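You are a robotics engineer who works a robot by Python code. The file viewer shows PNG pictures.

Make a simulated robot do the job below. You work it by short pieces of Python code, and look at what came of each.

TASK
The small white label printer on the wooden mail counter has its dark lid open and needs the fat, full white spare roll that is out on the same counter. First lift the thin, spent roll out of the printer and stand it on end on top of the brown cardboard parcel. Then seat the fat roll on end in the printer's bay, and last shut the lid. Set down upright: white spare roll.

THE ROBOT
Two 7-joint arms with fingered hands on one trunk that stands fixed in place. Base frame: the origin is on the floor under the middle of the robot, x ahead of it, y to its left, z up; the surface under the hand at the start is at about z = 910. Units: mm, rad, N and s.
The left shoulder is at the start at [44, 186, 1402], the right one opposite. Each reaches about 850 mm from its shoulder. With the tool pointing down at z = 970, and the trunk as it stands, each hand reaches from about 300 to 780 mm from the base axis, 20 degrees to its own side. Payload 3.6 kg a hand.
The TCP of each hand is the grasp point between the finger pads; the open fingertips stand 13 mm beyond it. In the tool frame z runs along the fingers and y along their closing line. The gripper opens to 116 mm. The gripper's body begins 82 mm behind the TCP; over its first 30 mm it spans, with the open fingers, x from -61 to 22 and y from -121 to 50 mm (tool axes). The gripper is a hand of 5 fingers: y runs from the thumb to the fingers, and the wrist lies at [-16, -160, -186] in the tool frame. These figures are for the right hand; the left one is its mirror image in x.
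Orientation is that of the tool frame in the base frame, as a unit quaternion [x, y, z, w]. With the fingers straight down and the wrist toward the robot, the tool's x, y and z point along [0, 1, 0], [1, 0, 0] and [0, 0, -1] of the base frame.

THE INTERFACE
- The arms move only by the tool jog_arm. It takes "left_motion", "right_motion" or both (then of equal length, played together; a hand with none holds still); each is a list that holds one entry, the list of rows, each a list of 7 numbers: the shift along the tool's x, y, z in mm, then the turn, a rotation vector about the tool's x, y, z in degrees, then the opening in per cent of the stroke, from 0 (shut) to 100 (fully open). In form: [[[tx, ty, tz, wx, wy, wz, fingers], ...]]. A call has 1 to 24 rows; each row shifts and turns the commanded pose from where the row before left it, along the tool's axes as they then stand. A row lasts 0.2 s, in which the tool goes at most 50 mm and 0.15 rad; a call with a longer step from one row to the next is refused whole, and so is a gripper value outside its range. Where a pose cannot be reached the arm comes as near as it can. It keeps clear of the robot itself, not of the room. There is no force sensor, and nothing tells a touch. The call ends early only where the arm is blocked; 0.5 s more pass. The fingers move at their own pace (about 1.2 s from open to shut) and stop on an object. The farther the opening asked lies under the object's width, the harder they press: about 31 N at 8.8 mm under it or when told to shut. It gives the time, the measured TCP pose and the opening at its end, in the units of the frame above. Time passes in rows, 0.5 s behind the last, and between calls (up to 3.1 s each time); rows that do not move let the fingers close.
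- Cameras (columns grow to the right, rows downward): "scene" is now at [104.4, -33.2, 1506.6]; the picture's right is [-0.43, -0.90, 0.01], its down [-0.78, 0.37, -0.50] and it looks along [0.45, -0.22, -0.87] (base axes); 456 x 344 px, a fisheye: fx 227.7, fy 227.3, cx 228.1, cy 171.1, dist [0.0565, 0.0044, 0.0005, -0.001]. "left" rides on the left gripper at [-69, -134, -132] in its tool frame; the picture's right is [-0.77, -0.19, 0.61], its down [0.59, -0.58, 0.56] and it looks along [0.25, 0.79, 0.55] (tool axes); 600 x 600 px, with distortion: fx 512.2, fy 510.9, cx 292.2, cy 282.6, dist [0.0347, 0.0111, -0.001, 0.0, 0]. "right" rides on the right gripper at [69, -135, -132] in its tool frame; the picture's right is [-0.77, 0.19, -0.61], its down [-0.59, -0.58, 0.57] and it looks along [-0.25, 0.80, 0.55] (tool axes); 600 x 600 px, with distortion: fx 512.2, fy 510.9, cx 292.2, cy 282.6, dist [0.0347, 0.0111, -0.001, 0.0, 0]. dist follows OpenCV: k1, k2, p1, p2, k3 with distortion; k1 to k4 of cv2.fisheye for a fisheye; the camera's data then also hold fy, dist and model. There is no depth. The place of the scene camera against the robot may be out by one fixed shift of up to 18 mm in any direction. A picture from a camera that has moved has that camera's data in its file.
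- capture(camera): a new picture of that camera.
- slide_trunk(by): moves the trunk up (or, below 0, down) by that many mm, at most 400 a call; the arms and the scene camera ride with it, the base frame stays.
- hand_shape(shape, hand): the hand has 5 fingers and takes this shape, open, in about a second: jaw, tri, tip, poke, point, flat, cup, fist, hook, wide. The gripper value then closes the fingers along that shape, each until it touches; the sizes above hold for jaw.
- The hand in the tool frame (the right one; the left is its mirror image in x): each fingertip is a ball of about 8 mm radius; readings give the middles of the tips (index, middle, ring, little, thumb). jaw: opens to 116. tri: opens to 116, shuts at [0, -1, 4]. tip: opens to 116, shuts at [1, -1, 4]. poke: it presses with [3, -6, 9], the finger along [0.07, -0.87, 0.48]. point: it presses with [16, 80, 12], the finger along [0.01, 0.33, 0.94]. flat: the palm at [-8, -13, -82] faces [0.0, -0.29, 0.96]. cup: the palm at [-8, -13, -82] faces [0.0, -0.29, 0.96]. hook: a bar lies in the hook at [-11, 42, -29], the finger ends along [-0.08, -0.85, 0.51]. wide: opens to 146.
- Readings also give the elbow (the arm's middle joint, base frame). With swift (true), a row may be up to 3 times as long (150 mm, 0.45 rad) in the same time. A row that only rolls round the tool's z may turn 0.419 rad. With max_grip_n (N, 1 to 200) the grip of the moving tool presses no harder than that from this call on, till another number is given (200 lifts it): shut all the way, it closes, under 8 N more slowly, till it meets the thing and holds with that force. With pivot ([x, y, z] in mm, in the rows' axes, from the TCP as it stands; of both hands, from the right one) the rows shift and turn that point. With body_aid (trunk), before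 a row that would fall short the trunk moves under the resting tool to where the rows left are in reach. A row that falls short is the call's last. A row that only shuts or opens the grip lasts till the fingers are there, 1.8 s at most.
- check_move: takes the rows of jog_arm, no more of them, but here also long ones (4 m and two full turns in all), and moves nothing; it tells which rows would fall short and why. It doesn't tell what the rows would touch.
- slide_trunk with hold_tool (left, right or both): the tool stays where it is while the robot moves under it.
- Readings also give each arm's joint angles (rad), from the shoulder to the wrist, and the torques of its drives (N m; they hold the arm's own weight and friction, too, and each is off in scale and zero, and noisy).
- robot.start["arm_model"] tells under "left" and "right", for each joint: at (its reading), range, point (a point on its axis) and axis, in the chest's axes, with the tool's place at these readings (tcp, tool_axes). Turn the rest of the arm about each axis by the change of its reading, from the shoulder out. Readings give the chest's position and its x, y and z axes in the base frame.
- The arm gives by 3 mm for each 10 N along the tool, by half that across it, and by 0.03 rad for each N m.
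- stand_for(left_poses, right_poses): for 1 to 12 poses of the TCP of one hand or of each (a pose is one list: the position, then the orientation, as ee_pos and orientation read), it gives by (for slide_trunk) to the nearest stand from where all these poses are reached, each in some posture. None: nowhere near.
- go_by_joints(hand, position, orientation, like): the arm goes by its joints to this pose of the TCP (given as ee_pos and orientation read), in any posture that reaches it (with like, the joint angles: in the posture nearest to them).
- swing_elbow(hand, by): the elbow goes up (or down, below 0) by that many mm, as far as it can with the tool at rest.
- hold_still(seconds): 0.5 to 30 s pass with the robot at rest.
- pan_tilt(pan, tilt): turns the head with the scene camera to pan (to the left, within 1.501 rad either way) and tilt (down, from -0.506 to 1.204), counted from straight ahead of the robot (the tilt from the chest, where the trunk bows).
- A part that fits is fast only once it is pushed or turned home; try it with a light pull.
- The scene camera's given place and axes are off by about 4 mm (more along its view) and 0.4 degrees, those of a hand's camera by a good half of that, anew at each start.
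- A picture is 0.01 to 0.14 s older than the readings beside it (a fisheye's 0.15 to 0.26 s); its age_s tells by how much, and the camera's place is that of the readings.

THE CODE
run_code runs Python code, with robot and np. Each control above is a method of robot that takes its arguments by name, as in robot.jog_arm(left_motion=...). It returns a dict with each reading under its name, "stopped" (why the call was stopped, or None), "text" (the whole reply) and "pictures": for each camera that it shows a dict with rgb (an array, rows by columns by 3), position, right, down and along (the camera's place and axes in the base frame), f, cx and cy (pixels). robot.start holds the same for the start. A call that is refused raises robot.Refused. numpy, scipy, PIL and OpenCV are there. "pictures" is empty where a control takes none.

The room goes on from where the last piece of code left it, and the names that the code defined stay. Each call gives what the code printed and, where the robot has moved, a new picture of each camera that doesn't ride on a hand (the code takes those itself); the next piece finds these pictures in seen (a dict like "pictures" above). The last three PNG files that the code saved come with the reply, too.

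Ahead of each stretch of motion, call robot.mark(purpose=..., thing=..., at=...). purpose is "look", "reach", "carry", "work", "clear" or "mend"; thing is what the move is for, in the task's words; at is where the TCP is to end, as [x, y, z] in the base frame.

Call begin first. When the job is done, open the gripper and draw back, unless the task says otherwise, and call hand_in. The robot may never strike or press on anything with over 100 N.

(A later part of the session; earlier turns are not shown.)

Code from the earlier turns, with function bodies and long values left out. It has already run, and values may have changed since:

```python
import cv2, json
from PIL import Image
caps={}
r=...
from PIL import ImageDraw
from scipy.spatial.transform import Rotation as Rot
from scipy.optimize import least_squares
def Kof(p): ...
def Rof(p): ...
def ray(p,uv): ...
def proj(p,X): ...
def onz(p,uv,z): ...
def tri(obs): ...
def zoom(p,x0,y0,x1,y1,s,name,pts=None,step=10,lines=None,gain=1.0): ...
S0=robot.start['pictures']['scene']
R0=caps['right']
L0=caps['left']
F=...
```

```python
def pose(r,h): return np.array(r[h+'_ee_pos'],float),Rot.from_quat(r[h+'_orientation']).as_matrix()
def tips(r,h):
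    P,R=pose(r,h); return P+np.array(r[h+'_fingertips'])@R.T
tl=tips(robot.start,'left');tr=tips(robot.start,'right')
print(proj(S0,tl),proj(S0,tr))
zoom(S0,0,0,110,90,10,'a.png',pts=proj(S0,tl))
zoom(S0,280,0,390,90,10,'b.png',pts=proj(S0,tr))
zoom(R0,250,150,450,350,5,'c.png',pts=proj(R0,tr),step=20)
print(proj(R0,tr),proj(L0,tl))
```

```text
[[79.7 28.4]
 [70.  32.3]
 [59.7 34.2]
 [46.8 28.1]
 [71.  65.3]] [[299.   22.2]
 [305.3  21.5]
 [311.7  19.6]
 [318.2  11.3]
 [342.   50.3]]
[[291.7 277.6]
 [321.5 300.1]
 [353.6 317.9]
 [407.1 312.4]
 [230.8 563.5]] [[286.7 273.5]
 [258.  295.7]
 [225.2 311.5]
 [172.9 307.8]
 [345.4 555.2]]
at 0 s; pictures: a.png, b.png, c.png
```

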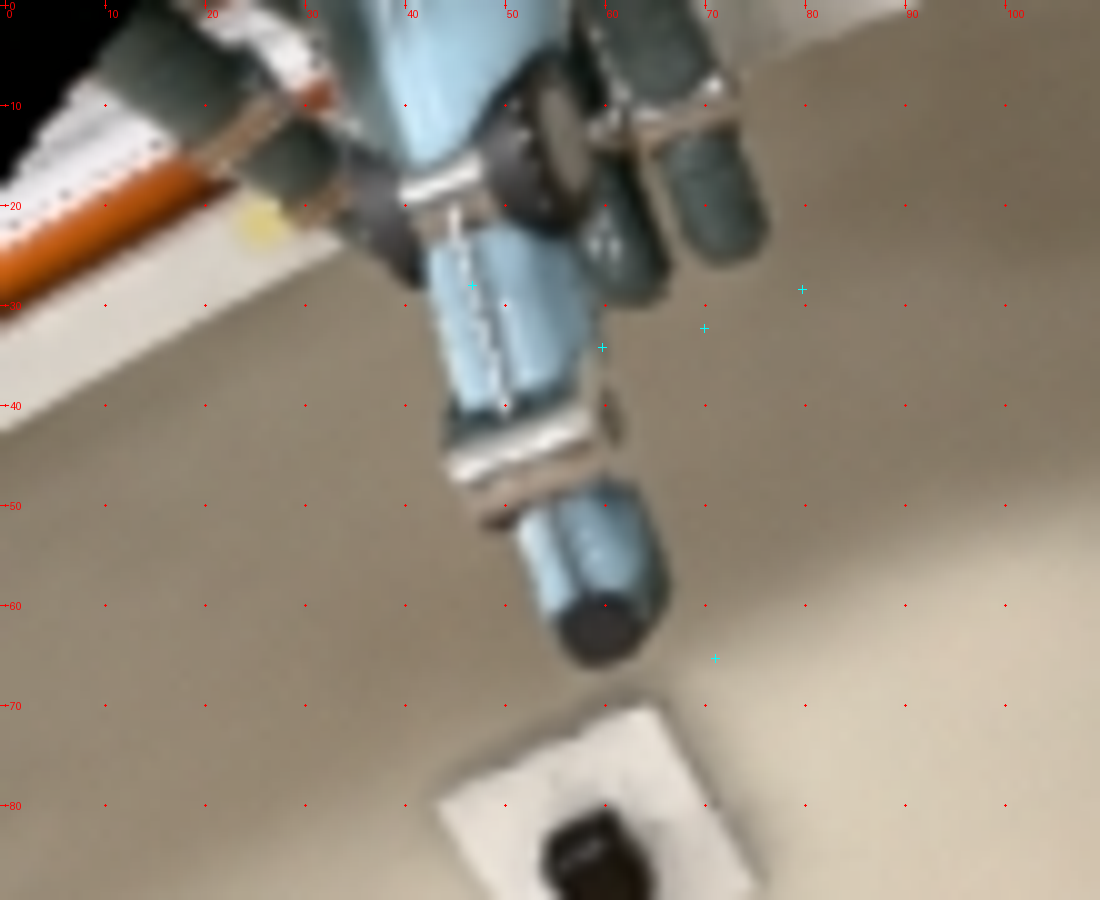

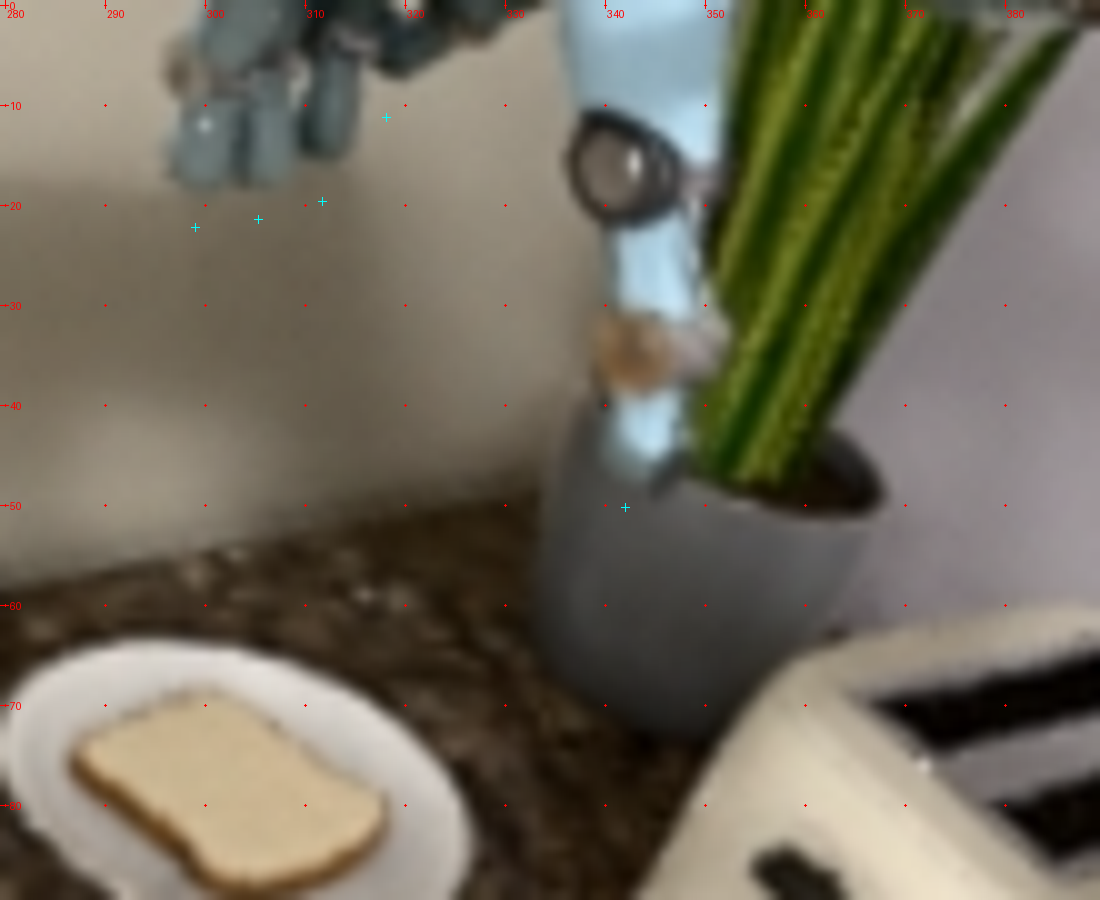

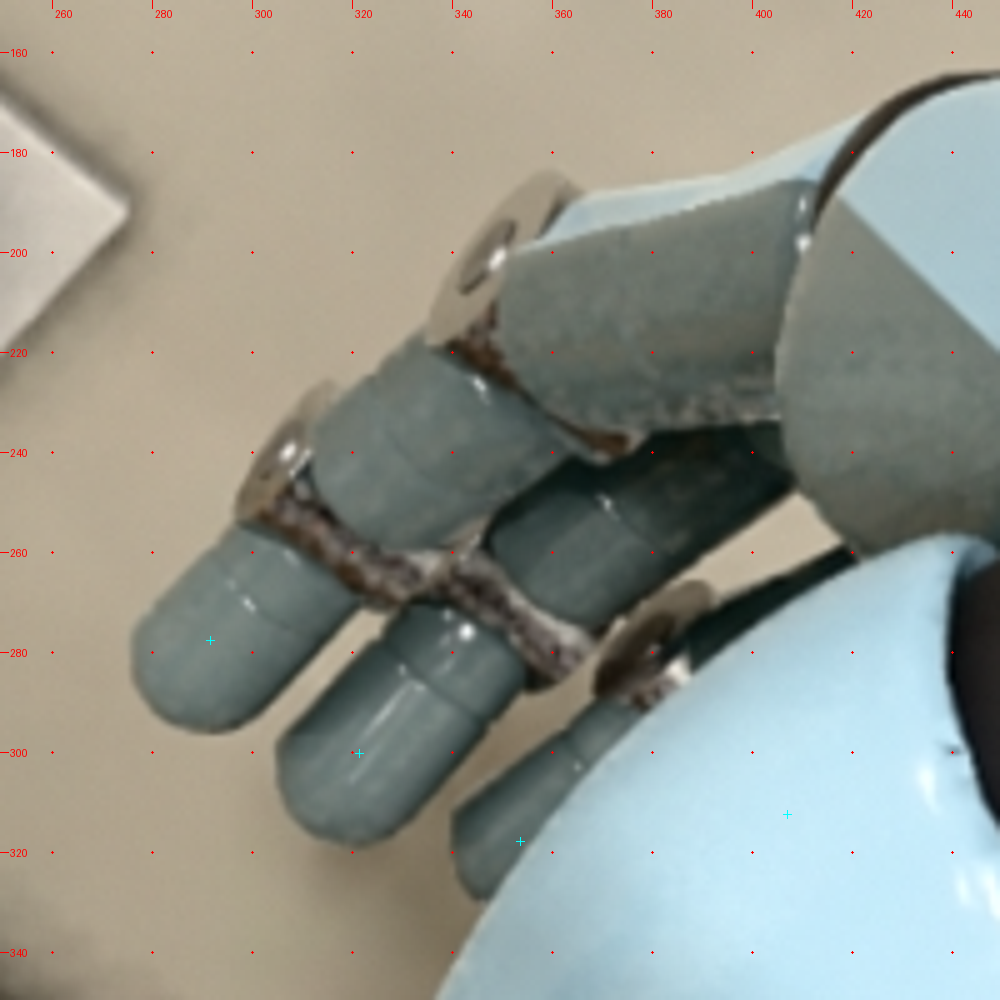

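```python
PICS={'S0':('scene',S0),'R0':('right',R0),'L0':('left',L0)}
OBS={k:[({id(S0):'S0',id(R0):'R0',id(L0):'L0'}[id(p)],uv) for p,uv in v] for k,v in F.items()}
OBS['plate2TL']=[('S0',(141.3,40)),('L0',(442.5,171.5))]
OBS['plate2BL']=[('S0',(147,60.7)),('L0',(473.5,218))]
OBS['plate2BR']=[('S0',(169.7,53.7)),('R0',(56.5,94.5)),('L0',(535,173.5))]
OBS['plate2TR']=[('S0',(165.5,33)),('R0',(86.5,33)),('L0',(507.5,122))]
OBS['parFL']=[('S0',(110.7,132.5)),('L0',(444,461))]
OBS['parBL']=[('S0',(107.3,111.5)),('L0',(406,380.5))]
OBS['parBR']=[('S0',(152.7,93.7)),('L0',(526,306))]
OBS['parFR']=[('S0',(160,116)),('L0',(588.5,382))]
OBS['tapeBL']=[('S0',(108.3,117)),('L0',(416.5,402))]
OBS['tapeFL']=[('S0',(109.5,125.7)),('L0',(430.5,432.5))]
OBS['tapeBR']=[('S0',(155,99.7)),('L0',(542,326))]
OBS['tapeFR']=[('S0',(157.5,108.3)),('L0',(566.5,354.5))]
OBS['knot']=[('S0',(107.9,122.5)),('L0',(412.5,403.5))]
KNOWN=[('S0',(72,21.7),tl[0],1.),('S0',(62.3,25.7),tl[1],1.),('S0',(61.5,58.5),tl[4],2.),
('S0',(299.7,15.3),tr[0],1.),('S0',(306,15.2),tr[1],1.),('S0',(312.3,12.7),tr[2],1.),('S0',(343.5,44.5),tr[4],2.),
('R0',(292,279.5),tr[0],2.),('R0',(321,302),tr[1],2.),('L0',(285,277),tl[0],3.),('L0',(255.5,298),tl[1],3.)]
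def corr(cam,p,c,e=None):
    q=dict(p); R=Rof(p)
    if cam=='scene': pos=np.array(p['position'])+c[:3]
    else: pos=np.array(p['position'])+R.T@c[:3]
    w=np.array(c[3:6])
    if e is not None: pos=pos+e[:3]; w=w+e[3:]
    R2=Rot.from_rotvec(np.radians(w)).as_matrix()@R
    q['position']=pos;q['right'],q['down'],q['along']=R2; return q
CAL={}
def BA(extra=None,verbose=True):
    global CAL,PT,CP
    names=list(OBS); pn=list(PICS)
    X0=np.array([tri([(PICS[n][1],uv) for n,uv in OBS[k]])[0] for k in names])
    cams=['scene','right','left']
    def unpack(x):
        C={c:x[6*i:6*i+6] for i,c in enumerate(cams)}
        E={n:x[18+6*i:24+6*i] for i,n in enumerate(pn)}
        X=dict(zip(names,x[18+6*len(pn):].reshape(-1,3))); return C,E,X
    def res(x):
        C,E,X=unpack(x); r=[]
        cp={n:corr(PICS[n][0],PICS[n][1],C[PICS[n][0]],E[n]) for n in pn}
        for n in pn:
            ks=[(k,uv) for k in names for m,uv in OBS[k] if m==n]
            if ks: r+=list(((proj(cp[n],[X[k] for k,_ in ks])-np.array([uv for _,uv in ks]))/(0.6 if PICS[n][0]=='scene' else 1.0)).ravel())
        for n,uv,P,s in KNOWN: r+=list((proj(cp[n],P)[0]-uv)/s)
        r+=list(C['scene']/np.array([11,11,11,.3,.3,.3]))
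        for c in cams[1:]: r+=list(C[c]/np.array([1.6,1.6,2.5,.18,.18,.18]))
        for n in pn: r+=list(E[n]/np.array([.5,.5,.5,.1,.1,.1]))
        if extra: r+=list(extra(X))
        return np.array(r)
    s=least_squares(res,np.r_[np.zeros(18+6*len(pn)),X0.ravel()],loss='soft_l1',f_scale=1.5)
    CAL,E,PT=unpack(s.x)
    CP={n:corr(PICS[n][0],PICS[n][1],CAL[PICS[n][0]],E[n]) for n in pn}
    if verbose:
        for c in cams: print(c,np.round(CAL[c],2).tolist())
        for k in names: print(k,PT[k],[round(float(np.linalg.norm(proj(CP[n],PT[k])[0]-uv)),1) for n,uv in OBS[k]])
        print([round(float(np.linalg.norm(proj(CP[n],P)[0]-uv)),1) for n,uv,P,s in KNOWN])
def ex(X):
    r=[]
    for g in [['parFL','parBL','parBR','parFR','tapeBL','tapeFL','tapeBR','tapeFR'],['bayFR','bayBL','topBR','topBL','topFR'],['knot','ctrBR','parFLb'],['lidTL','lidTR'],['lidBL','lidBR']]:
        z=np.array([X[k][2] for k in g]); r+=list((z-z.mean())/1.)
    return r
BA(ex)
```

```text
scene [3.3, -6.54, -17.09, 0.11, -0.01, 0.01]
right [-0.05, -0.58, 1.36, -0.07, -0.04, -0.06]
left [0.57, -0.67, -0.45, -0.02, -0.05, -0.15]
lidTL [ 782.4 -202.7 1141. ] [0.6, 0.2, 0.4]
lidTR [ 781.6 -324.6 1141. ] [0.0, 0.0]
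lidBL [ 767.4 -203.1 1025.8] [0.0, 0.0]
lidBR [ 767.2 -324.1 1025.8] [0.5, 0.5]
thin [ 713.  -263.7  998.6] [0.3, 0.2]
bayFR [ 670.6 -306.  1012.7] [0.3, 0.3]
bayBL [ 758.4 -220.8 1012.9] [0.5, 0.4]
topBR [ 767.9 -327.6 1012.6] [0.3, 0.2]
topBL [ 767.9 -200.1 1012.7] [0.1, 0.1]
topFR [ 640.5 -327.6 1012.7] [0.2, 0.2]
plateTR [ 837.7 -419.  1145.6] [0.2, 0.1]
plateTL [ 842.7 -337.2 1143.1] [0.2, 0.1]
plateBR [ 835.6 -418.4 1064.5] [0.3, 0.2]
ctrBR [ 839.5 -425.6  916.2] [0.3, 0.2]
print [ 629.  -303.6  951.1] [0.2, 0.1]
tabTL [ 782.6 -239.4 1160.7] [0.1, 0.1]
tabTR [ 785.6 -287.4 1158.2] [0.0, 0.0]
plate2BR [ 843.8 -165.4 1061.3] [0.3, 0.2, 0.3]
plate2TR [ 845.7 -165.4 1143.3] [0.3, 0.4, 0.3]
parFL [643.1 104.7 981.1] [1.3, 0.6]
parBL [759.4 102.8 980.7] [1.2, 0.6]
parBR [755.2 -65.4 980.9] [0.2, 0.2]
parFR [637.2 -60.6 980.9] [0.1, 0.1]
parFLb [641.  103.7 916.4] [0.7, 0.5]
plate2TL [ 848.9  -83.  1141.2] [0.1, 0.1]
plate2BL [ 846.6  -82.7 1059.2] [0.1, 0.1]
tapeBL [724.5 102.9 980.8] [0.2, 0.2]
tapeFL [680.1 104.2 980.9] [0.2, 0.1]
tapeBR [720.3 -64.  980.9] [0.1, 0.1]
tapeFR [674.8 -62.6 980.9] [0.3, 0.2]
knot [773.8 125.  916.3] [0.3, 0.3]
[0.5, 0.2, 1.3, 0.7, 0.4, 0.6, 0.8, 0.7, 0.4, 1.7, 0.8]
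at 0 s; pictures: none, as the robot has not moved
```

```python
def circ(c,r,n=60):
    t=np.linspace(0,2*np.pi,n); return np.c_[c[0]+r*np.cos(t),c[1]+r*np.sin(t),np.full(n,c[2])]
for uv in [(30.5,238),(71,247),(45,227.5),(57,258)]:
    X=onz(CP['R0'],uv,998.6); print(X,np.linalg.norm(X-PT['thin']))
print('bay floor corners'); 
for z in [930,935,940,945,950,955]:
    print(z,onz(CP['R0'],(22,233),z),onz(CP['R0'],(70,268),z))
for z in [990,1000,1010,1020,1030]:
    c=onz(CP['S0'],(241.2,139.3),z); print(z,c,np.linalg.norm(onz(CP['S0'],(228.6,139.8),z)-onz(CP['S0'],(253.8,139.8),z)))
for z in [940,950,960]:
    print(z,[onz(CP['S0'],uv,z) for uv in [(191.5,142),(259,118),(290.5,164.5),(218,196)]], onz(CP['S0'],(240,162),z))
print([onz(CP['S0'],uv,914) for uv in [(230.5,217.5),(298.5,185),(326,189)]])
zoom(R0,0,170,140,320,8,'a.png',lines=[proj(CP['R0'],circ(PT['thin'],19))])
zoom(S0,215,120,270,175,18,'b.png',step=5)
```

```text
[ 701.  -247.7  998.6] 20.05361745911746
[ 722.4 -281.1  998.6] 19.79827324243891
[ 724.5 -249.1  998.6] 18.578110633197383
[ 698.4 -279.1  998.6] 21.220678906958348
bay floor corners
930 [ 763.8 -222.1  930. ] [ 760.  -287.3  930. ]
935 [ 759.2 -223.3  935. ] [ 755.4 -287.9  935. ]
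940 [ 754.5 -224.6  940. ] [ 750.8 -288.4  940. ]
945 [ 749.9 -225.8  945. ] [ 746.2 -289.   945. ]
950 [ 745.3 -227.   950. ] [ 741.6 -289.6  950. ]
955 [ 740.6 -228.2  955. ] [ 737.  -290.1  955. ]
990 [ 438.4 -241.   990. ] 69.71480180258793
1000 [ 431.8 -237.  1000. ] 68.31908146460624
1010 [ 425.2 -233.  1010. ] 66.92336112662441
1020 [ 418.5 -228.9 1020. ] 65.52764078864267
1030 [ 411.9 -224.9 1030. ] 64.131920450661
940 [array([ 527.1, -120.8,  940. ]), array([ 525.9, -355.4,  940. ]), array([ 330.8, -349.7,  940. ]), array([ 331.5, -120.9,  940. ])] [ 400.5 -220.7  940. ]
950 [array([ 519.5, -119.3,  950. ]), array([ 518.2, -349.6,  950. ]), array([ 326.7, -344.1,  950. ]), array([ 327.4, -119.4,  950. ])] [ 395.2 -217.4  950. ]
960 [array([ 511.8, -117.9,  960. ]), array([ 510.6, -343.9,  960. ]), array([ 322.7, -338.4,  960. ]), array([ 323.4, -118. ,  960. ])] [ 389.9 -214.1  960. ]
[array([ 271.6, -128.9,  914. ]), array([ 272.4, -347.9,  914. ]), array([ 223.5, -417.9,  914. ])]
at 0 s; pictures: a.png, b.png
```

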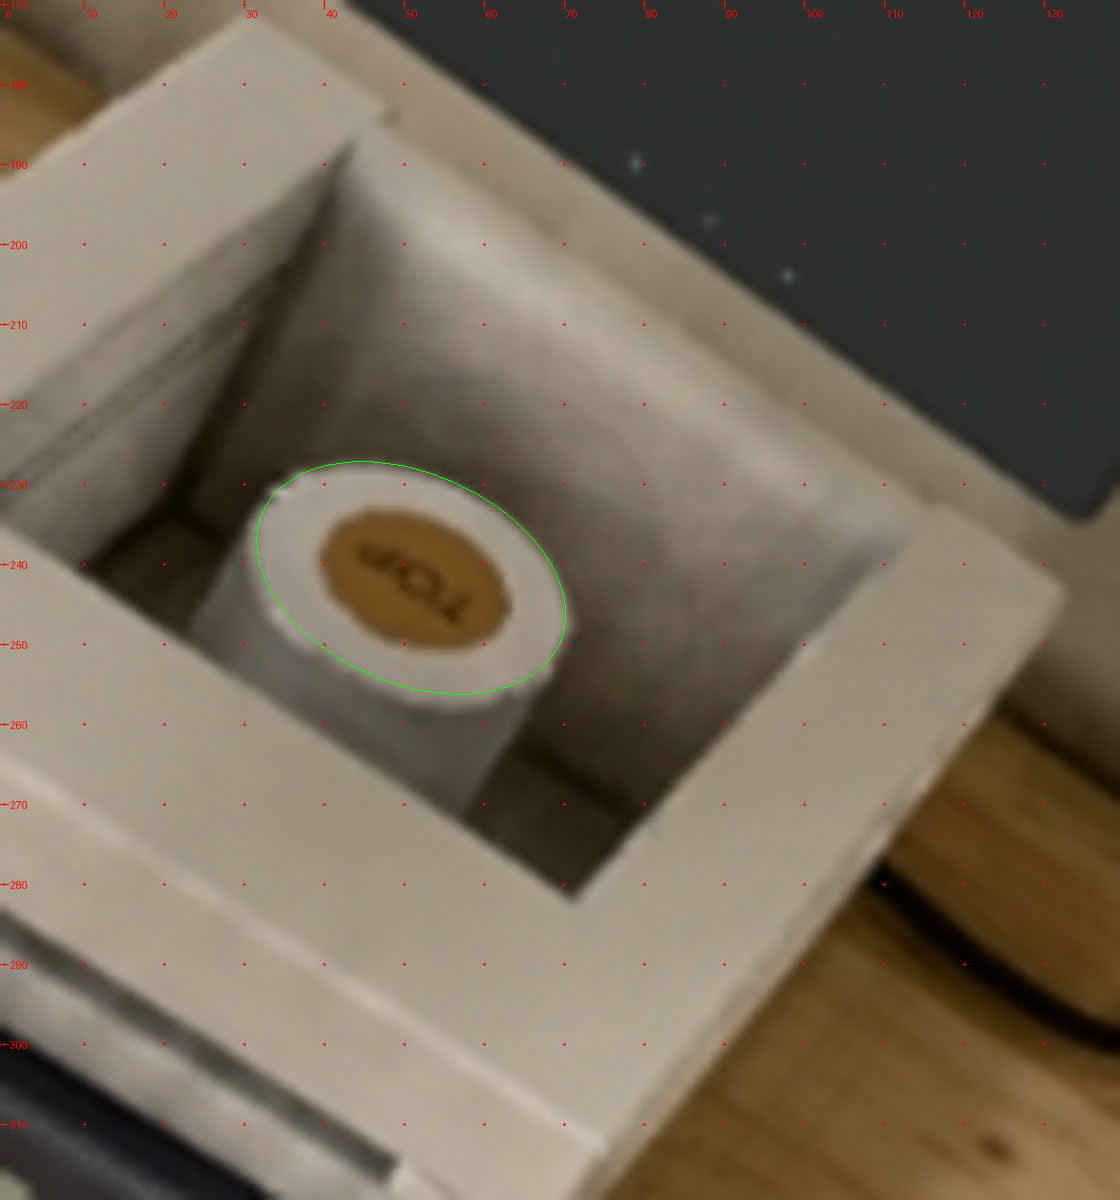

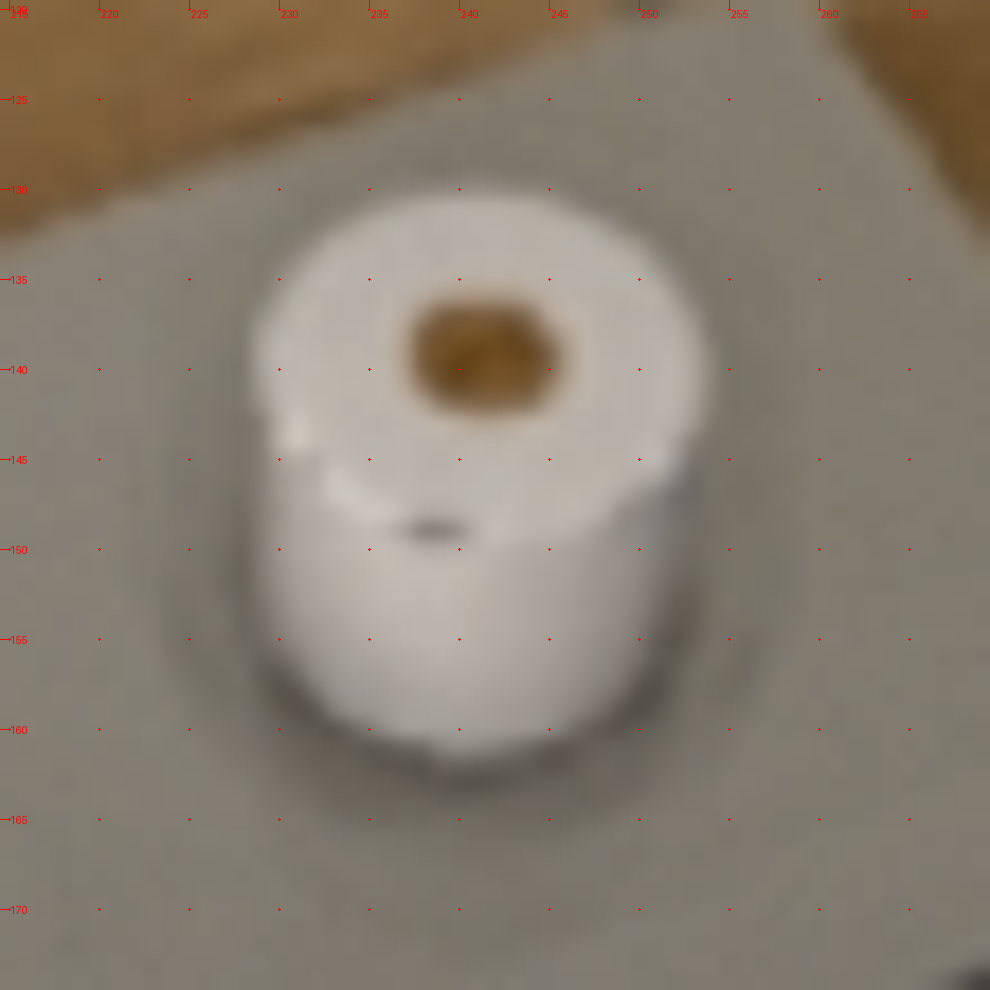

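```python
def Rtool(yaw,pitch=0,roll=0):
    # yaw about base z; pitch about tool x; roll about tool y (deg)
    B=np.array([[0,1,0],[1,0,0],[0,0,-1.]]).T
    return Rot.from_euler('z',yaw,degrees=True).as_matrix()@B@Rot.from_euler('XY',[pitch,roll],degrees=True).as_matrix()
def PQ(P,R): return [float(v) for v in P]+[float(v) for v in Rot.from_matrix(R).as_quat()]
for yaw in [-45,45,0]:
    print(yaw,robot.stand_for(right_poses=[PQ([714,-263.5,992],Rtool(yaw)),PQ([714,-263.5,1100],Rtool(yaw)),PQ([424,-232,1005],Rtool(yaw)),PQ([690,0,1036],Rtool(30))])['text'])
robot.mark(purpose='reach',thing='thin spent roll',at=[713,-264,990])
r=robot.hand_shape(shape='tip',hand='right'); print(r['text']); last=r
p=robot.capture(camera='right')['pictures']['right']; R1=p
zoom(p,0,0,600,600,2,'a.png',pts=proj(p,tips(r,'right')),step=50)
```

```text
-45 by: -300.0
45 by: None
0 by: -400.0
t: 0.9
left_ee_pos: [475.4, 50.1, 1368.9]
left_orientation: [0.707, 0.708, 0.003, 0.0]
left_opening: 115.9
left_shape: jaw
left_fingertips: [[-8.5, 65.8, 4.7], [9.9, 65.4, 4.5], [28.0, 66.0, 0.4], [43.8, 66.4, -19.6], [0.2, -66.7, 4.2]]
left_joint angles: [1.623, 0.965, -0.894, 2.225, 1.154, -1.812, 1.484]
left_joint torques: [13.09, 4.36, 8.32, -1.3, -1.36, 0.3, -0.14]
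left_elbow: [302.7, 343.6, 1482.8]
right_ee_pos: [435.5, -414.5, 1294.9]
right_orientation: [0.712, 0.702, -0.004, 0.004]
right_opening: 106.6
right_shape: tip
right_fingertips: [[-0.3, 66.1, 3.6], [-8.8, -19.8, -39.2], [-27.0, -24.5, -48.4], [-37.4, -27.7, -51.0], [0.5, -67.2, 3.3]]
right_joint angles: [-0.401, 1.492, 0.775, 2.098, 1.379, -1.14, 0.422]
right_joint torques: [5.56, 12.46, 8.56, -0.48, -0.41, 1.42, 0.08]
right_elbow: [-3.7, -507.4, 1378.4]
trunk travel left (down, up): [-575.0, 187.0]
chest position: [22.9, 0.2, 1384.8]
chest axes: [[0.9997, -0.0001, -0.0248], [0.0001, 1.0, 0.0], [0.0248, 0.0, 0.9997]]
head pan, tilt: [-0.445, 1.04]
at 1 s; pictures: scene, a.png
```

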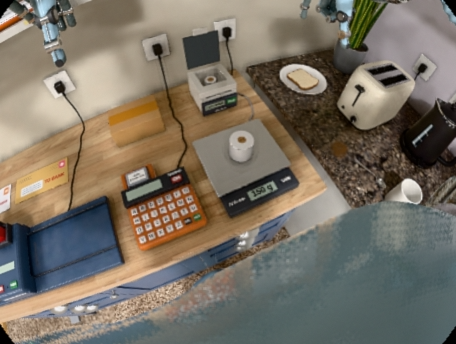

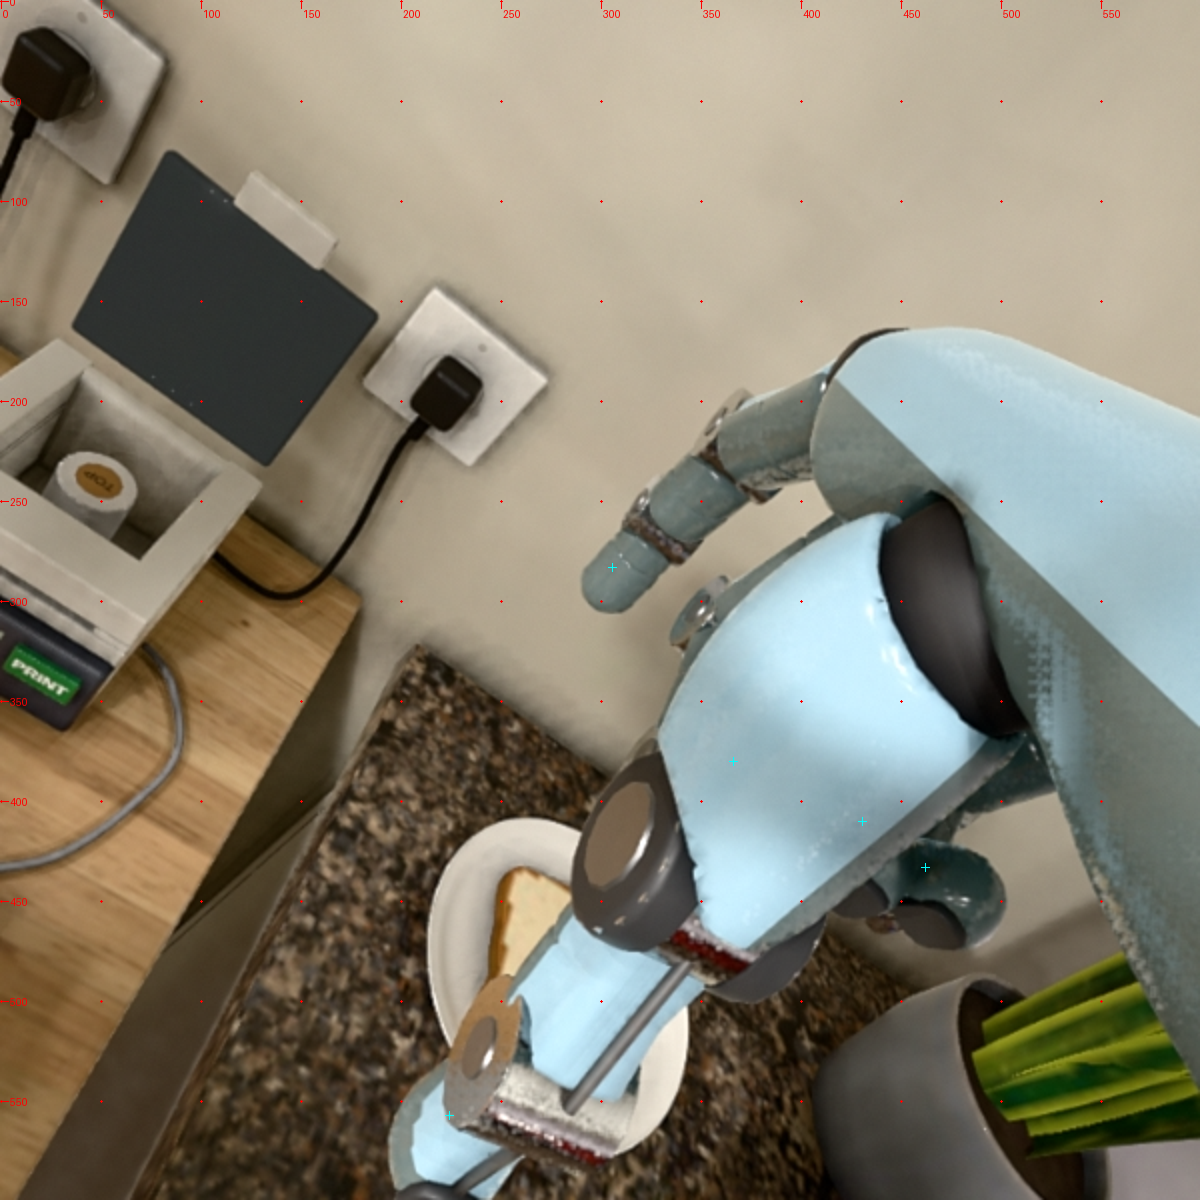

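```python
def sf(*ps): return robot.stand_for(right_poses=list(ps))['text']
for pitch in [0,10,-10,-20]:
    print('pitch',pitch,'z axis',np.round(Rtool(0,pitch)[:,2],2).tolist())
    print('  bay',[(yaw,sf(PQ([714,-263.5,992],Rtool(yaw,pitch)))) for yaw in [-45,0,45]])
    print('  parcel',[(yaw,sf(PQ([680,-10,1040],Rtool(yaw,pitch)))) for yaw in [-20,0,20,45]])
    print('  fat',[(yaw,sf(PQ([424,-232,1005],Rtool(yaw,pitch)))) for yaw in [-45,0,45]])
```

```text
pitch 0 z axis [0.0, 0.0, -1.0]
  bay [(-45, 'by: -400.0'), (0, 'by: -300.0'), (45, 'by: None')]
  parcel [(-20, 'by: -300.0'), (0, 'by: -300.0'), (20, 'by: -300.0'), (45, 'by: -300.0')]
  fat [(-45, 'by: 0.0'), (0, 'by: 0.0'), (45, 'by: 0.0')]
pitch 10 z axis [-0.17, 0.0, -0.98]
  bay [(-45, 'by: -300.0'), (0, 'by: -300.0'), (45, 'by: None')]
  parcel [(-20, 'by: -200.0'), (0, 'by: -200.0'), (20, 'by: -200.0'), (45, 'by: -200.0')]
  fat [(-45, 'by: 0.0'), (0, 'by: 0.0'), (45, 'by: 0.0')]
pitch -10 z axis [0.17, 0.0, -0.98]
  bay [(-45, 'by: -400.0'), (0, 'by: -300.0'), (45, 'by: -400.0')]
  parcel [(-20, 'by: -300.0'), (0, 'by: -200.0'), (20, 'by: -200.0'), (45, 'by: -300.0')]
  fat [(-45, 'by: 0.0'), (0, 'by: 0.0'), (45, 'by: 0.0')]
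pitch -20 z axis [0.34, 0.0, -0.94]
  bay [(-45, 'by: -400.0'), (0, 'by: -200.0'), (45, 'by: -400.0')]
  parcel [(-20, 'by: -400.0'), (0, 'by: -100.0'), (20, 'by: -100.0'), (45, 'by: -300.0')]
  fat [(-45, 'by: 0.0'), (0, 'by: 0.0'), (45, 'by: 0.0')]
at 1 s; pictures: scene
```

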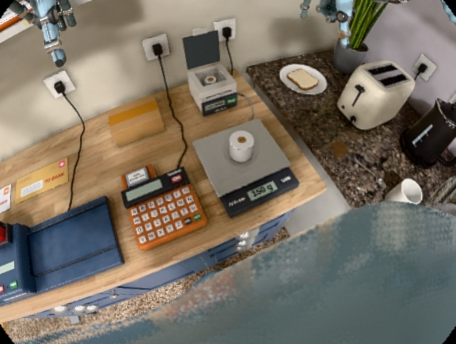

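```python
def row_between(P0,R0_,P1,R1_,g):
    return [float(v) for v in R0_.T@(np.array(P1,float)-P0)]+[float(v) for v in np.degrees(Rot.from_matrix(R0_.T@R1_).as_rotvec())]+[float(g)]
def chk(wps,P=None,R=None,hand='right'):
    if P is None: P,R=pose(last,hand)
    rows=[]
    for P1,R1_ in wps:
        rows.append(row_between(P,R,P1,R1_,60)); P,R=np.array(P1,float),R1_
    return robot.check_move(**{hand+'_motion':[rows]})['text']
for yaw in [-45,-30,0,45]:
    print(yaw,chk([([660,-263.5,1150],Rtool(yaw)),([714,-263.5,1060],Rtool(yaw)),([714,-263.5,992],Rtool(yaw))]))
AM=robot.start['arm_model']
def fk(q,hand='right',all_=False):
    m=AM[hand]; T=np.eye(4); pts=[]
    for i in range(7):
        a=np.array(m['axis'][i]);a=a/np.linalg.norm(a);p=np.array(m['point'][i])
        pts.append(T[:3,:3]@p+T[:3,3])
        Rm=Rot.from_rotvec(a*(q[i]-m['at'][i])).as_matrix();Ti=np.eye(4);Ti[:3,:3]=Rm;Ti[:3,3]=p-Rm@p;T=T@Ti
    P=T[:3,:3]@np.array(m['tcp'])+T[:3,3];R=T[:3,:3]@np.array(m['tool_axes']).T
    return (P,R,np.array(pts)) if all_ else (P,R)
for h in ['left','right']:
    P,R,pts=fk(last[h+'_joint angles'],h,True); C=np.array(last['chest axes']).T; c=np.array(last['chest position'])
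    print(c+C@P,last[h+'_ee_pos'],c+C@pts[3],last[h+'_elbow'],c+C@pts[1])
```

```text
-45 every row is in reach
right fingertips at the last pose, as now bent (base frame): [[760.0, -308.0, 988.0], [693.0, -254.0, 1033.0], [676.0, -262.0, 1040.0], [666.0, -268.0, 1047.0], [668.0, -217.0, 988.0]]
-30 every row is in reach
right fingertips at the last pose, as now bent (base frame): [[771.0, -295.0, 988.0], [691.0, -260.0, 1033.0], [678.0, -272.0, 1040.0], [670.0, -280.0, 1047.0], [658.0, -230.0, 988.0]]
0 every row is in reach
right fingertips at the last pose, as now bent (base frame): [[779.0, -262.0, 989.0], [693.0, -271.0, 1033.0], [687.0, -288.0, 1040.0], [684.0, -299.0, 1047.0], [649.0, -262.0, 988.0]]
45 right hand would fall short: row 2, 3 (row 2: the arm is stretched; short by 26.0 mm and 0.0 rad; the last pose is in reach with the trunk moved by -150.0 mm; with body_aid the robot looks for a place from which the rows are in reach)
right fingertips at the last pose, as now bent (base frame): [[760.0, -215.0, 989.0], [705.0, -283.0, 1033.0], [713.0, -299.0, 1040.0], [719.0, -309.0, 1047.0], [668.0, -307.0, 988.0]]
[ 458.    49.8 1372.7] [475.4, 50.1, 1368.9] [ 303.5  344.  1481.9] [302.7, 343.6, 1482.8] [  44.4  186.6 1402.8]
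[ 419.6 -414.6 1299.8] [435.5, -414.5, 1294.9] [  -2.3 -504.7 1380. ] [-3.7, -507.4, 1378.4] [  16.2 -191.9 1384.5]
at 1 s; pictures: scene
```

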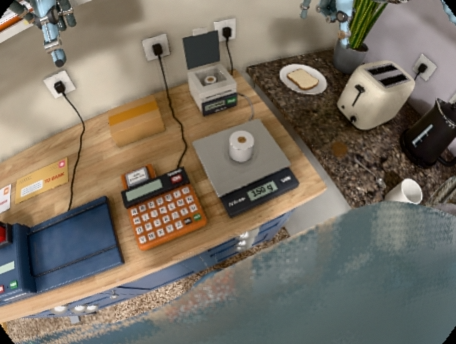

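```python
def intool(p,r,hand='right',cam=None):
    P,R=pose(r,hand); q=corr(cam or hand,p,CAL[cam or hand]); 
    q['position']=R.T@(q['position']-P)
    for k in ['right','down','along']: q[k]=R.T@q[k]
    return q
def onx(p,uv,x):
    o,d=ray(p,uv); return o+d*(x-o[0])/d[0]
T1=intool(R1,last); print(T1['position'],np.round(T1['along'],3).tolist())
S1=seen['scene']; TS1=intool(S1,last,'right','scene')
zoom(R1,260,140,480,360,5,'a.png',step=20)
zoom(R1,170,340,520,600,3,'b.png',step=20)
zoom(S1,285,0,375,60,13,'c.png',step=5,pts=proj(TS1,last['right_fingertips']))
print(TS1['position'])
```

```text
[  66.3 -132.5 -130.5] [-0.245, 0.796, 0.553]
[ 367.9 -333.1 -198.8]
at 1 s; pictures: a.png, b.png, c.png
```

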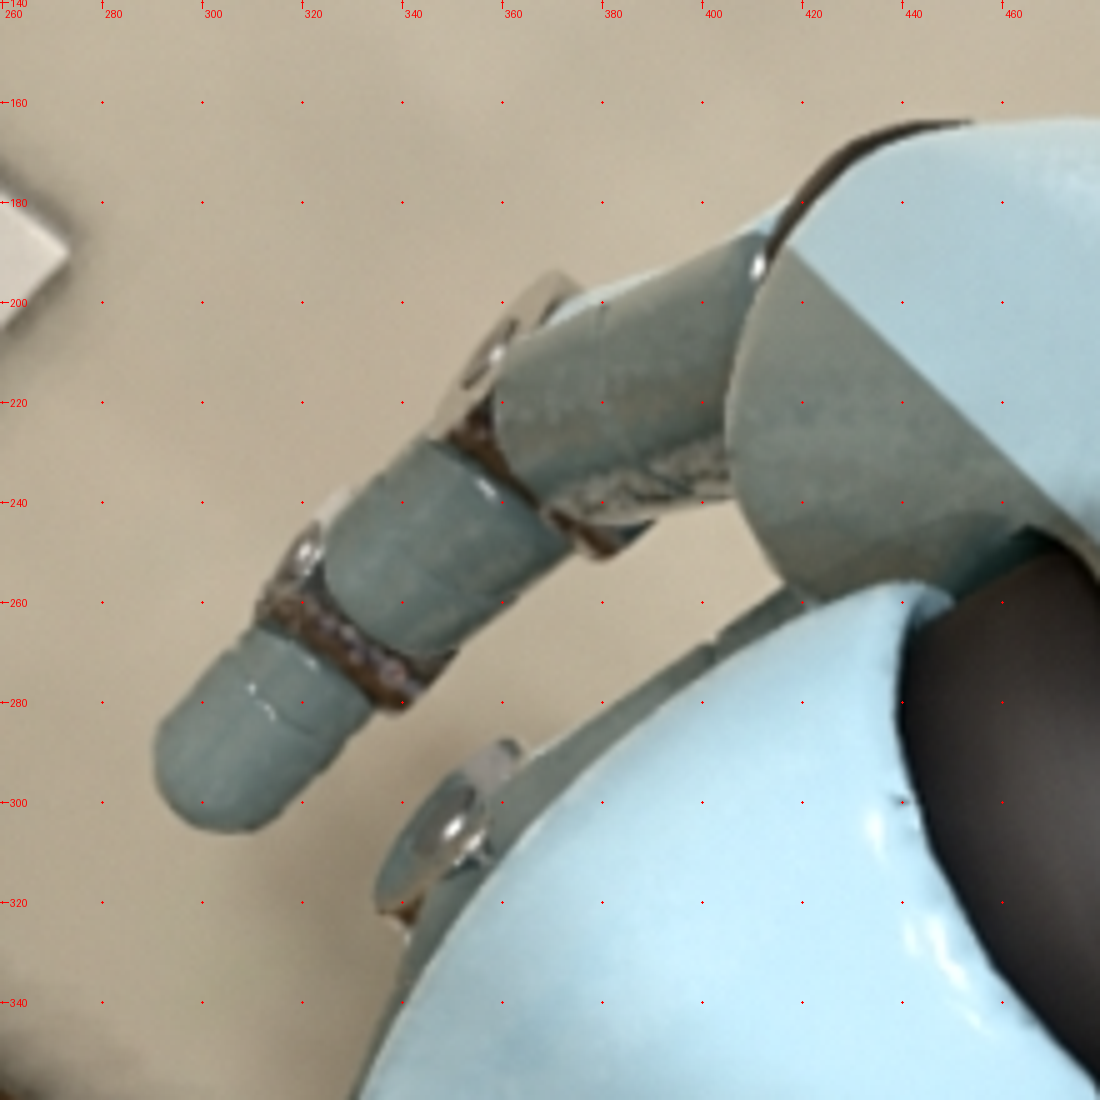

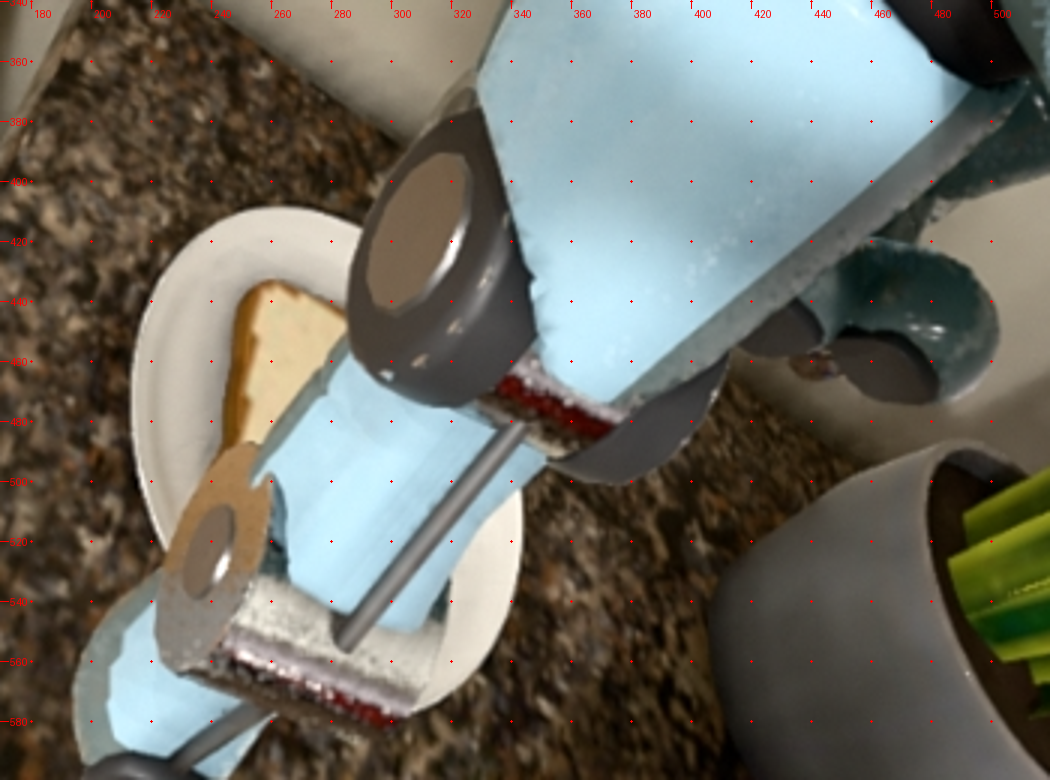

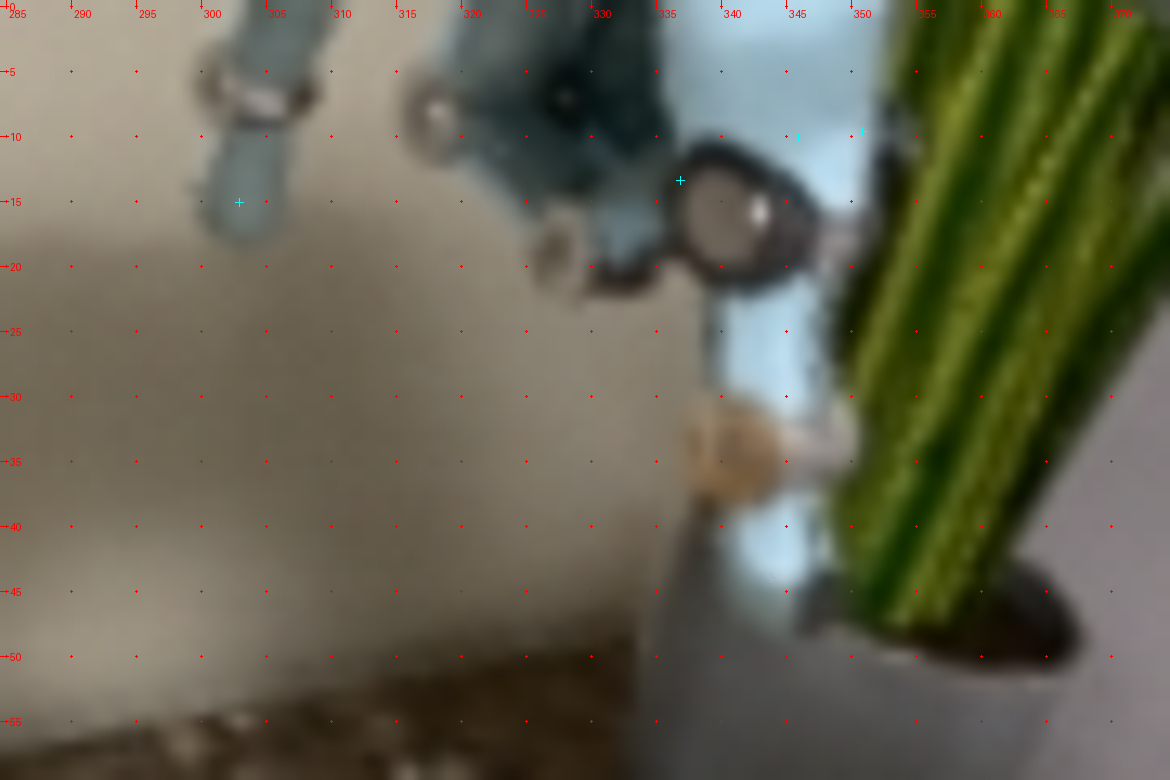

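```python
for n,a,b in [('idxDIP side',(320,249),(301,6)),('thumb IP side',(239,523),(340.7,34.3)),('thumb MCP side',(309,417),(340,16)),('mid PIP side',(348,304),(317.8,8.3)),('idx tip',(305.5,290.5),(303,15))]:
    X,e=tri([(T1,a),(TS1,b)]); print(n,X,np.array(e))
print('idxPIP',[onx(T1,(358,210),x) for x in (12,14,16)])
print('midDIP',[onx(TS1,(327.7,19),x) for x in (0,2)])
print('thumb cap',[onx(TS1,(347,46),x) for x in (0,)])
print(robot.capture(camera='scene')['text'])
```

```text
idxDIP side [  7.6  68.7 -17. ] [1.3 1.3]
thumb IP side [  9.5 -62.8 -14.6] [2.9 2.9]
thumb MCP side [ 14.8 -50.7 -47.5] [2.1 2.1]
mid PIP side [ -5.7  30.2 -27.1] [1.1 1.1]
idx tip [-2.  66.5  5.1] [1.3 1.3]
idxPIP [array([ 12. ,  55.6, -48.3]), array([ 14. ,  48.7, -51.3]), array([ 16. ,  41.7, -54.4])]
midDIP [array([  0. ,  -8.6, -21.6]), array([  2. , -10.4, -22.5])]
thumb cap [array([  0. , -75.7,   3. ])]
taken
at 1 s; pictures: none, as the robot has not moved
```

```python
def wristdist(P,R,r=None):
    r=r or last
    W=np.array(P)+R@np.array([-16,-160,-186.]); sh=np.array(r['chest position'])+np.array([17+5,-190,10.])
    return np.linalg.norm(W-sh)
print(wristdist(*pose(last,'right')))
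P,R,pts=fk(last['right_joint angles'],'right',True); print(np.linalg.norm(pts[5]-pts[1]),pts)
for nm,P,R in [('bay',[714,-263.5,992],Rtool(-45)),('bay+',[724,-273.5,985],Rtool(-45)),('parcel',[690,-5,1040],Rtool(0)),('parcel20',[690,-5,1040],Rtool(20)),('parcel-20',[690,-5,1040],Rtool(-20)),('lid',[790,-263,1150],Rtool(0,-30))]:
    print(nm,round(wristdist(P,R)),chk([([660,-263.5,1150],Rtool(-45)),(P,R)]).split('\n')[0])
# shelf corner seen by the left camera
for x in [550,600,650,700,750]:
    print(x,onx(CP['L0'],(417,83),x),onx(CP['S0'],(89,0),x),onx(CP['S0'],(0,42.5),x))
```

```text
341.14262728406294
350.21799884013444 [[   1.2 -124.5   -1.9]
 [  -6.7 -192.1   -0.5]
 [ -20.1 -284.6   -5.5]
 [ -25.1 -504.9   -5.4]
 [  63.5 -498.4   32.9]
 [ 231.  -426.8  104.7]
 [ 273.3 -427.7   69.7]]
bay 587 every row is in reach
bay+ 598 every row is in reach
parcel 541 every row is in reach
parcel20 540 every row is in reach
parcel-20 564 every row is in reach
lid 546 every row is in reach
550 [ 550.   -58.2 1395. ] [ 550.     2.  1388.2] [ 550.   174.6 1386.8]
600 [ 600.   -66.7 1370.3] [ 600.     6.8 1376.7] [ 600.   198.8 1375.2]
650 [ 650.   -75.2 1345.6] [ 650.    11.5 1365.3] [ 650.   223.  1363.6]
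700 [ 700.   -83.7 1320.8] [ 700.    16.2 1353.8] [ 700.   247.2 1352. ]
750 [ 750.   -92.2 1296.1] [ 750.    20.9 1342.4] [ 750.   271.5 1340.4]
at 1 s; pictures: scene
```

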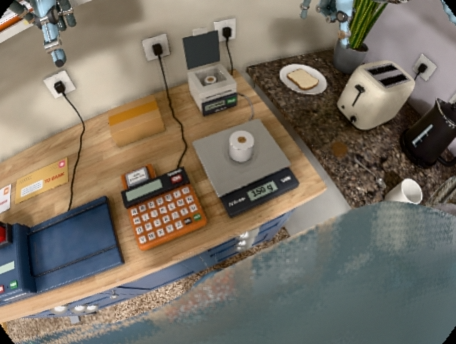

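```python
from scipy.interpolate import CubicSpline, PchipInterpolator
from scipy.spatial.transform import Slerp
CMD={'P':np.array(last['right_ee_pos'],float),'R':pose(last,'right')[1],'g':100.}
def plan(wps,vmax=42,wmax=7.5,n=None,ramp=2.0,start=None):
    st=start or CMD
    Ps=np.array([st['P']]+[np.array(w[0],float) for w in wps]); Rs=Rot.from_matrix([st['R']]+[w[1] for w in wps]); gs=np.array([st['g']]+[w[2] for w in wps],float)
    d=np.maximum(np.linalg.norm(np.diff(Ps,axis=0),axis=1)/vmax,np.degrees((Rs[:-1].inv()*Rs[1:]).magnitude())/wmax); d=np.maximum(d,1e-3)
    s=np.r_[0,np.cumsum(d)]; f=PchipInterpolator(s,Ps) if len(s)>2 else (lambda u: np.array([Ps[0]+(Ps[1]-Ps[0])*x/s[1] for x in np.atleast_1d(u)]))
    sl=Slerp(s,Rs); u=np.linspace(0,s[-1],400); pp=f(u); rr=sl(u)
    cost=np.r_[0,np.cumsum(np.maximum(np.linalg.norm(np.diff(pp,axis=0),axis=1)/vmax,np.degrees((rr[:-1].inv()*rr[1:]).magnitude())/wmax)+1e-9)]
    def prof(n):
        k=np.arange(n)+.5; return np.minimum(1,np.minimum(k,n-k)/ramp)
    if n is None:
        n=1
        while prof(n).sum()<cost[-1]: n+=1
    v=prof(n); c=np.cumsum(v)/v.sum()*cost[-1]; uu=np.clip(np.interp(c,cost,u),0,s[-1])
    return [(p,r_.as_matrix(),float(np.interp(x,s,gs))) for p,r_,x in zip(f(uu),sl(uu),uu)]
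def rows_of(path):
    P,R=CMD['P'],CMD['R']; rows=[]
    for P1,R1_,g in path: rows.append(row_between(P,R,P1,R1_,g)); P,R=P1,R1_
    return rows
def ypr(R):
    B=Rtool(0); M=R@B.T; return np.round(Rot.from_matrix(M).as_euler('ZYX',degrees=True),2).tolist()
def show(r):
    P,R=pose(r,'right'); print('t',r['t'],'stopped',r['stopped'],'P',P,'cmd',CMD['P'],'ypr',ypr(R),'cmd',ypr(CMD['R']),'open',r['right_opening'])
    print(' tips',r['right_fingertips'],'\n q',r['right_joint angles'],'tau',r['right_joint torques'],'chest',r['chest position'],'elbow',r['right_elbow'])
def run(path,check=True,**kw):
    global last
    rows=rows_of(path); assert len(rows)<=24,len(rows)
    if check:
        t=robot.check_move(right_motion=[rows])['text']
        if 'every row is in reach' not in t: print('NOT RUN:',t); return None
    r=robot.jog_arm(right_motion=[rows],**kw); last=r
    CMD.update(P=np.array(path[-1][0],float),R=path[-1][1],g=path[-1][2]); print(len(rows),'rows'); show(r)
    if r['stopped']: print(r['text'])
    return r
def cap(name,cam='right'):
    p=robot.capture(camera=cam)['pictures'][cam]; PICS_ALL[name]=(cam,p,last); return p
PICS_ALL={}
def cc(p,cam='right'): return corr(cam,p,CAL[cam])
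robot.mark(purpose='reach',thing='thin spent roll',at=[713,-264,994])
path=plan([([640,-285,1165],Rtool(-38),58),([706,-262,1070],Rtool(-45),48)])
r=run(path)
R2=cap('R2')
bay=[[670.6,-220.8,1012.7],[758.4,-220.8,1012.7],[758.4,-306,1012.7],[670.6,-306,1012.7],[670.6,-220.8,1012.7]]
zoom(R2,0,0,600,600,2,'a.png',pts=proj(cc(R2),tips(last,'right')),step=50,lines=[proj(cc(R2),bay),proj(cc(R2),circ(PT['thin'],20))])
```

```text
NOT RUN: right hand would fall short: row 7, 8, 9, 10, 11, 12 (row 7: joint 1, 2 at its end (1 is at the shoulder); short by 35.0 mm and 0.087 rad; another posture of the arm reaches the last pose; with body_aid the robot looks for a place from which the rows are in reach)
right fingertips at the last pose, as now bent (base frame): [[752.0, -307.0, 1066.0], [684.0, -253.0, 1111.0], [668.0, -261.0, 1118.0], [658.0, -267.0, 1125.0], [660.0, -215.0, 1066.0]]
at 1 s; pictures: scene, a.png
```

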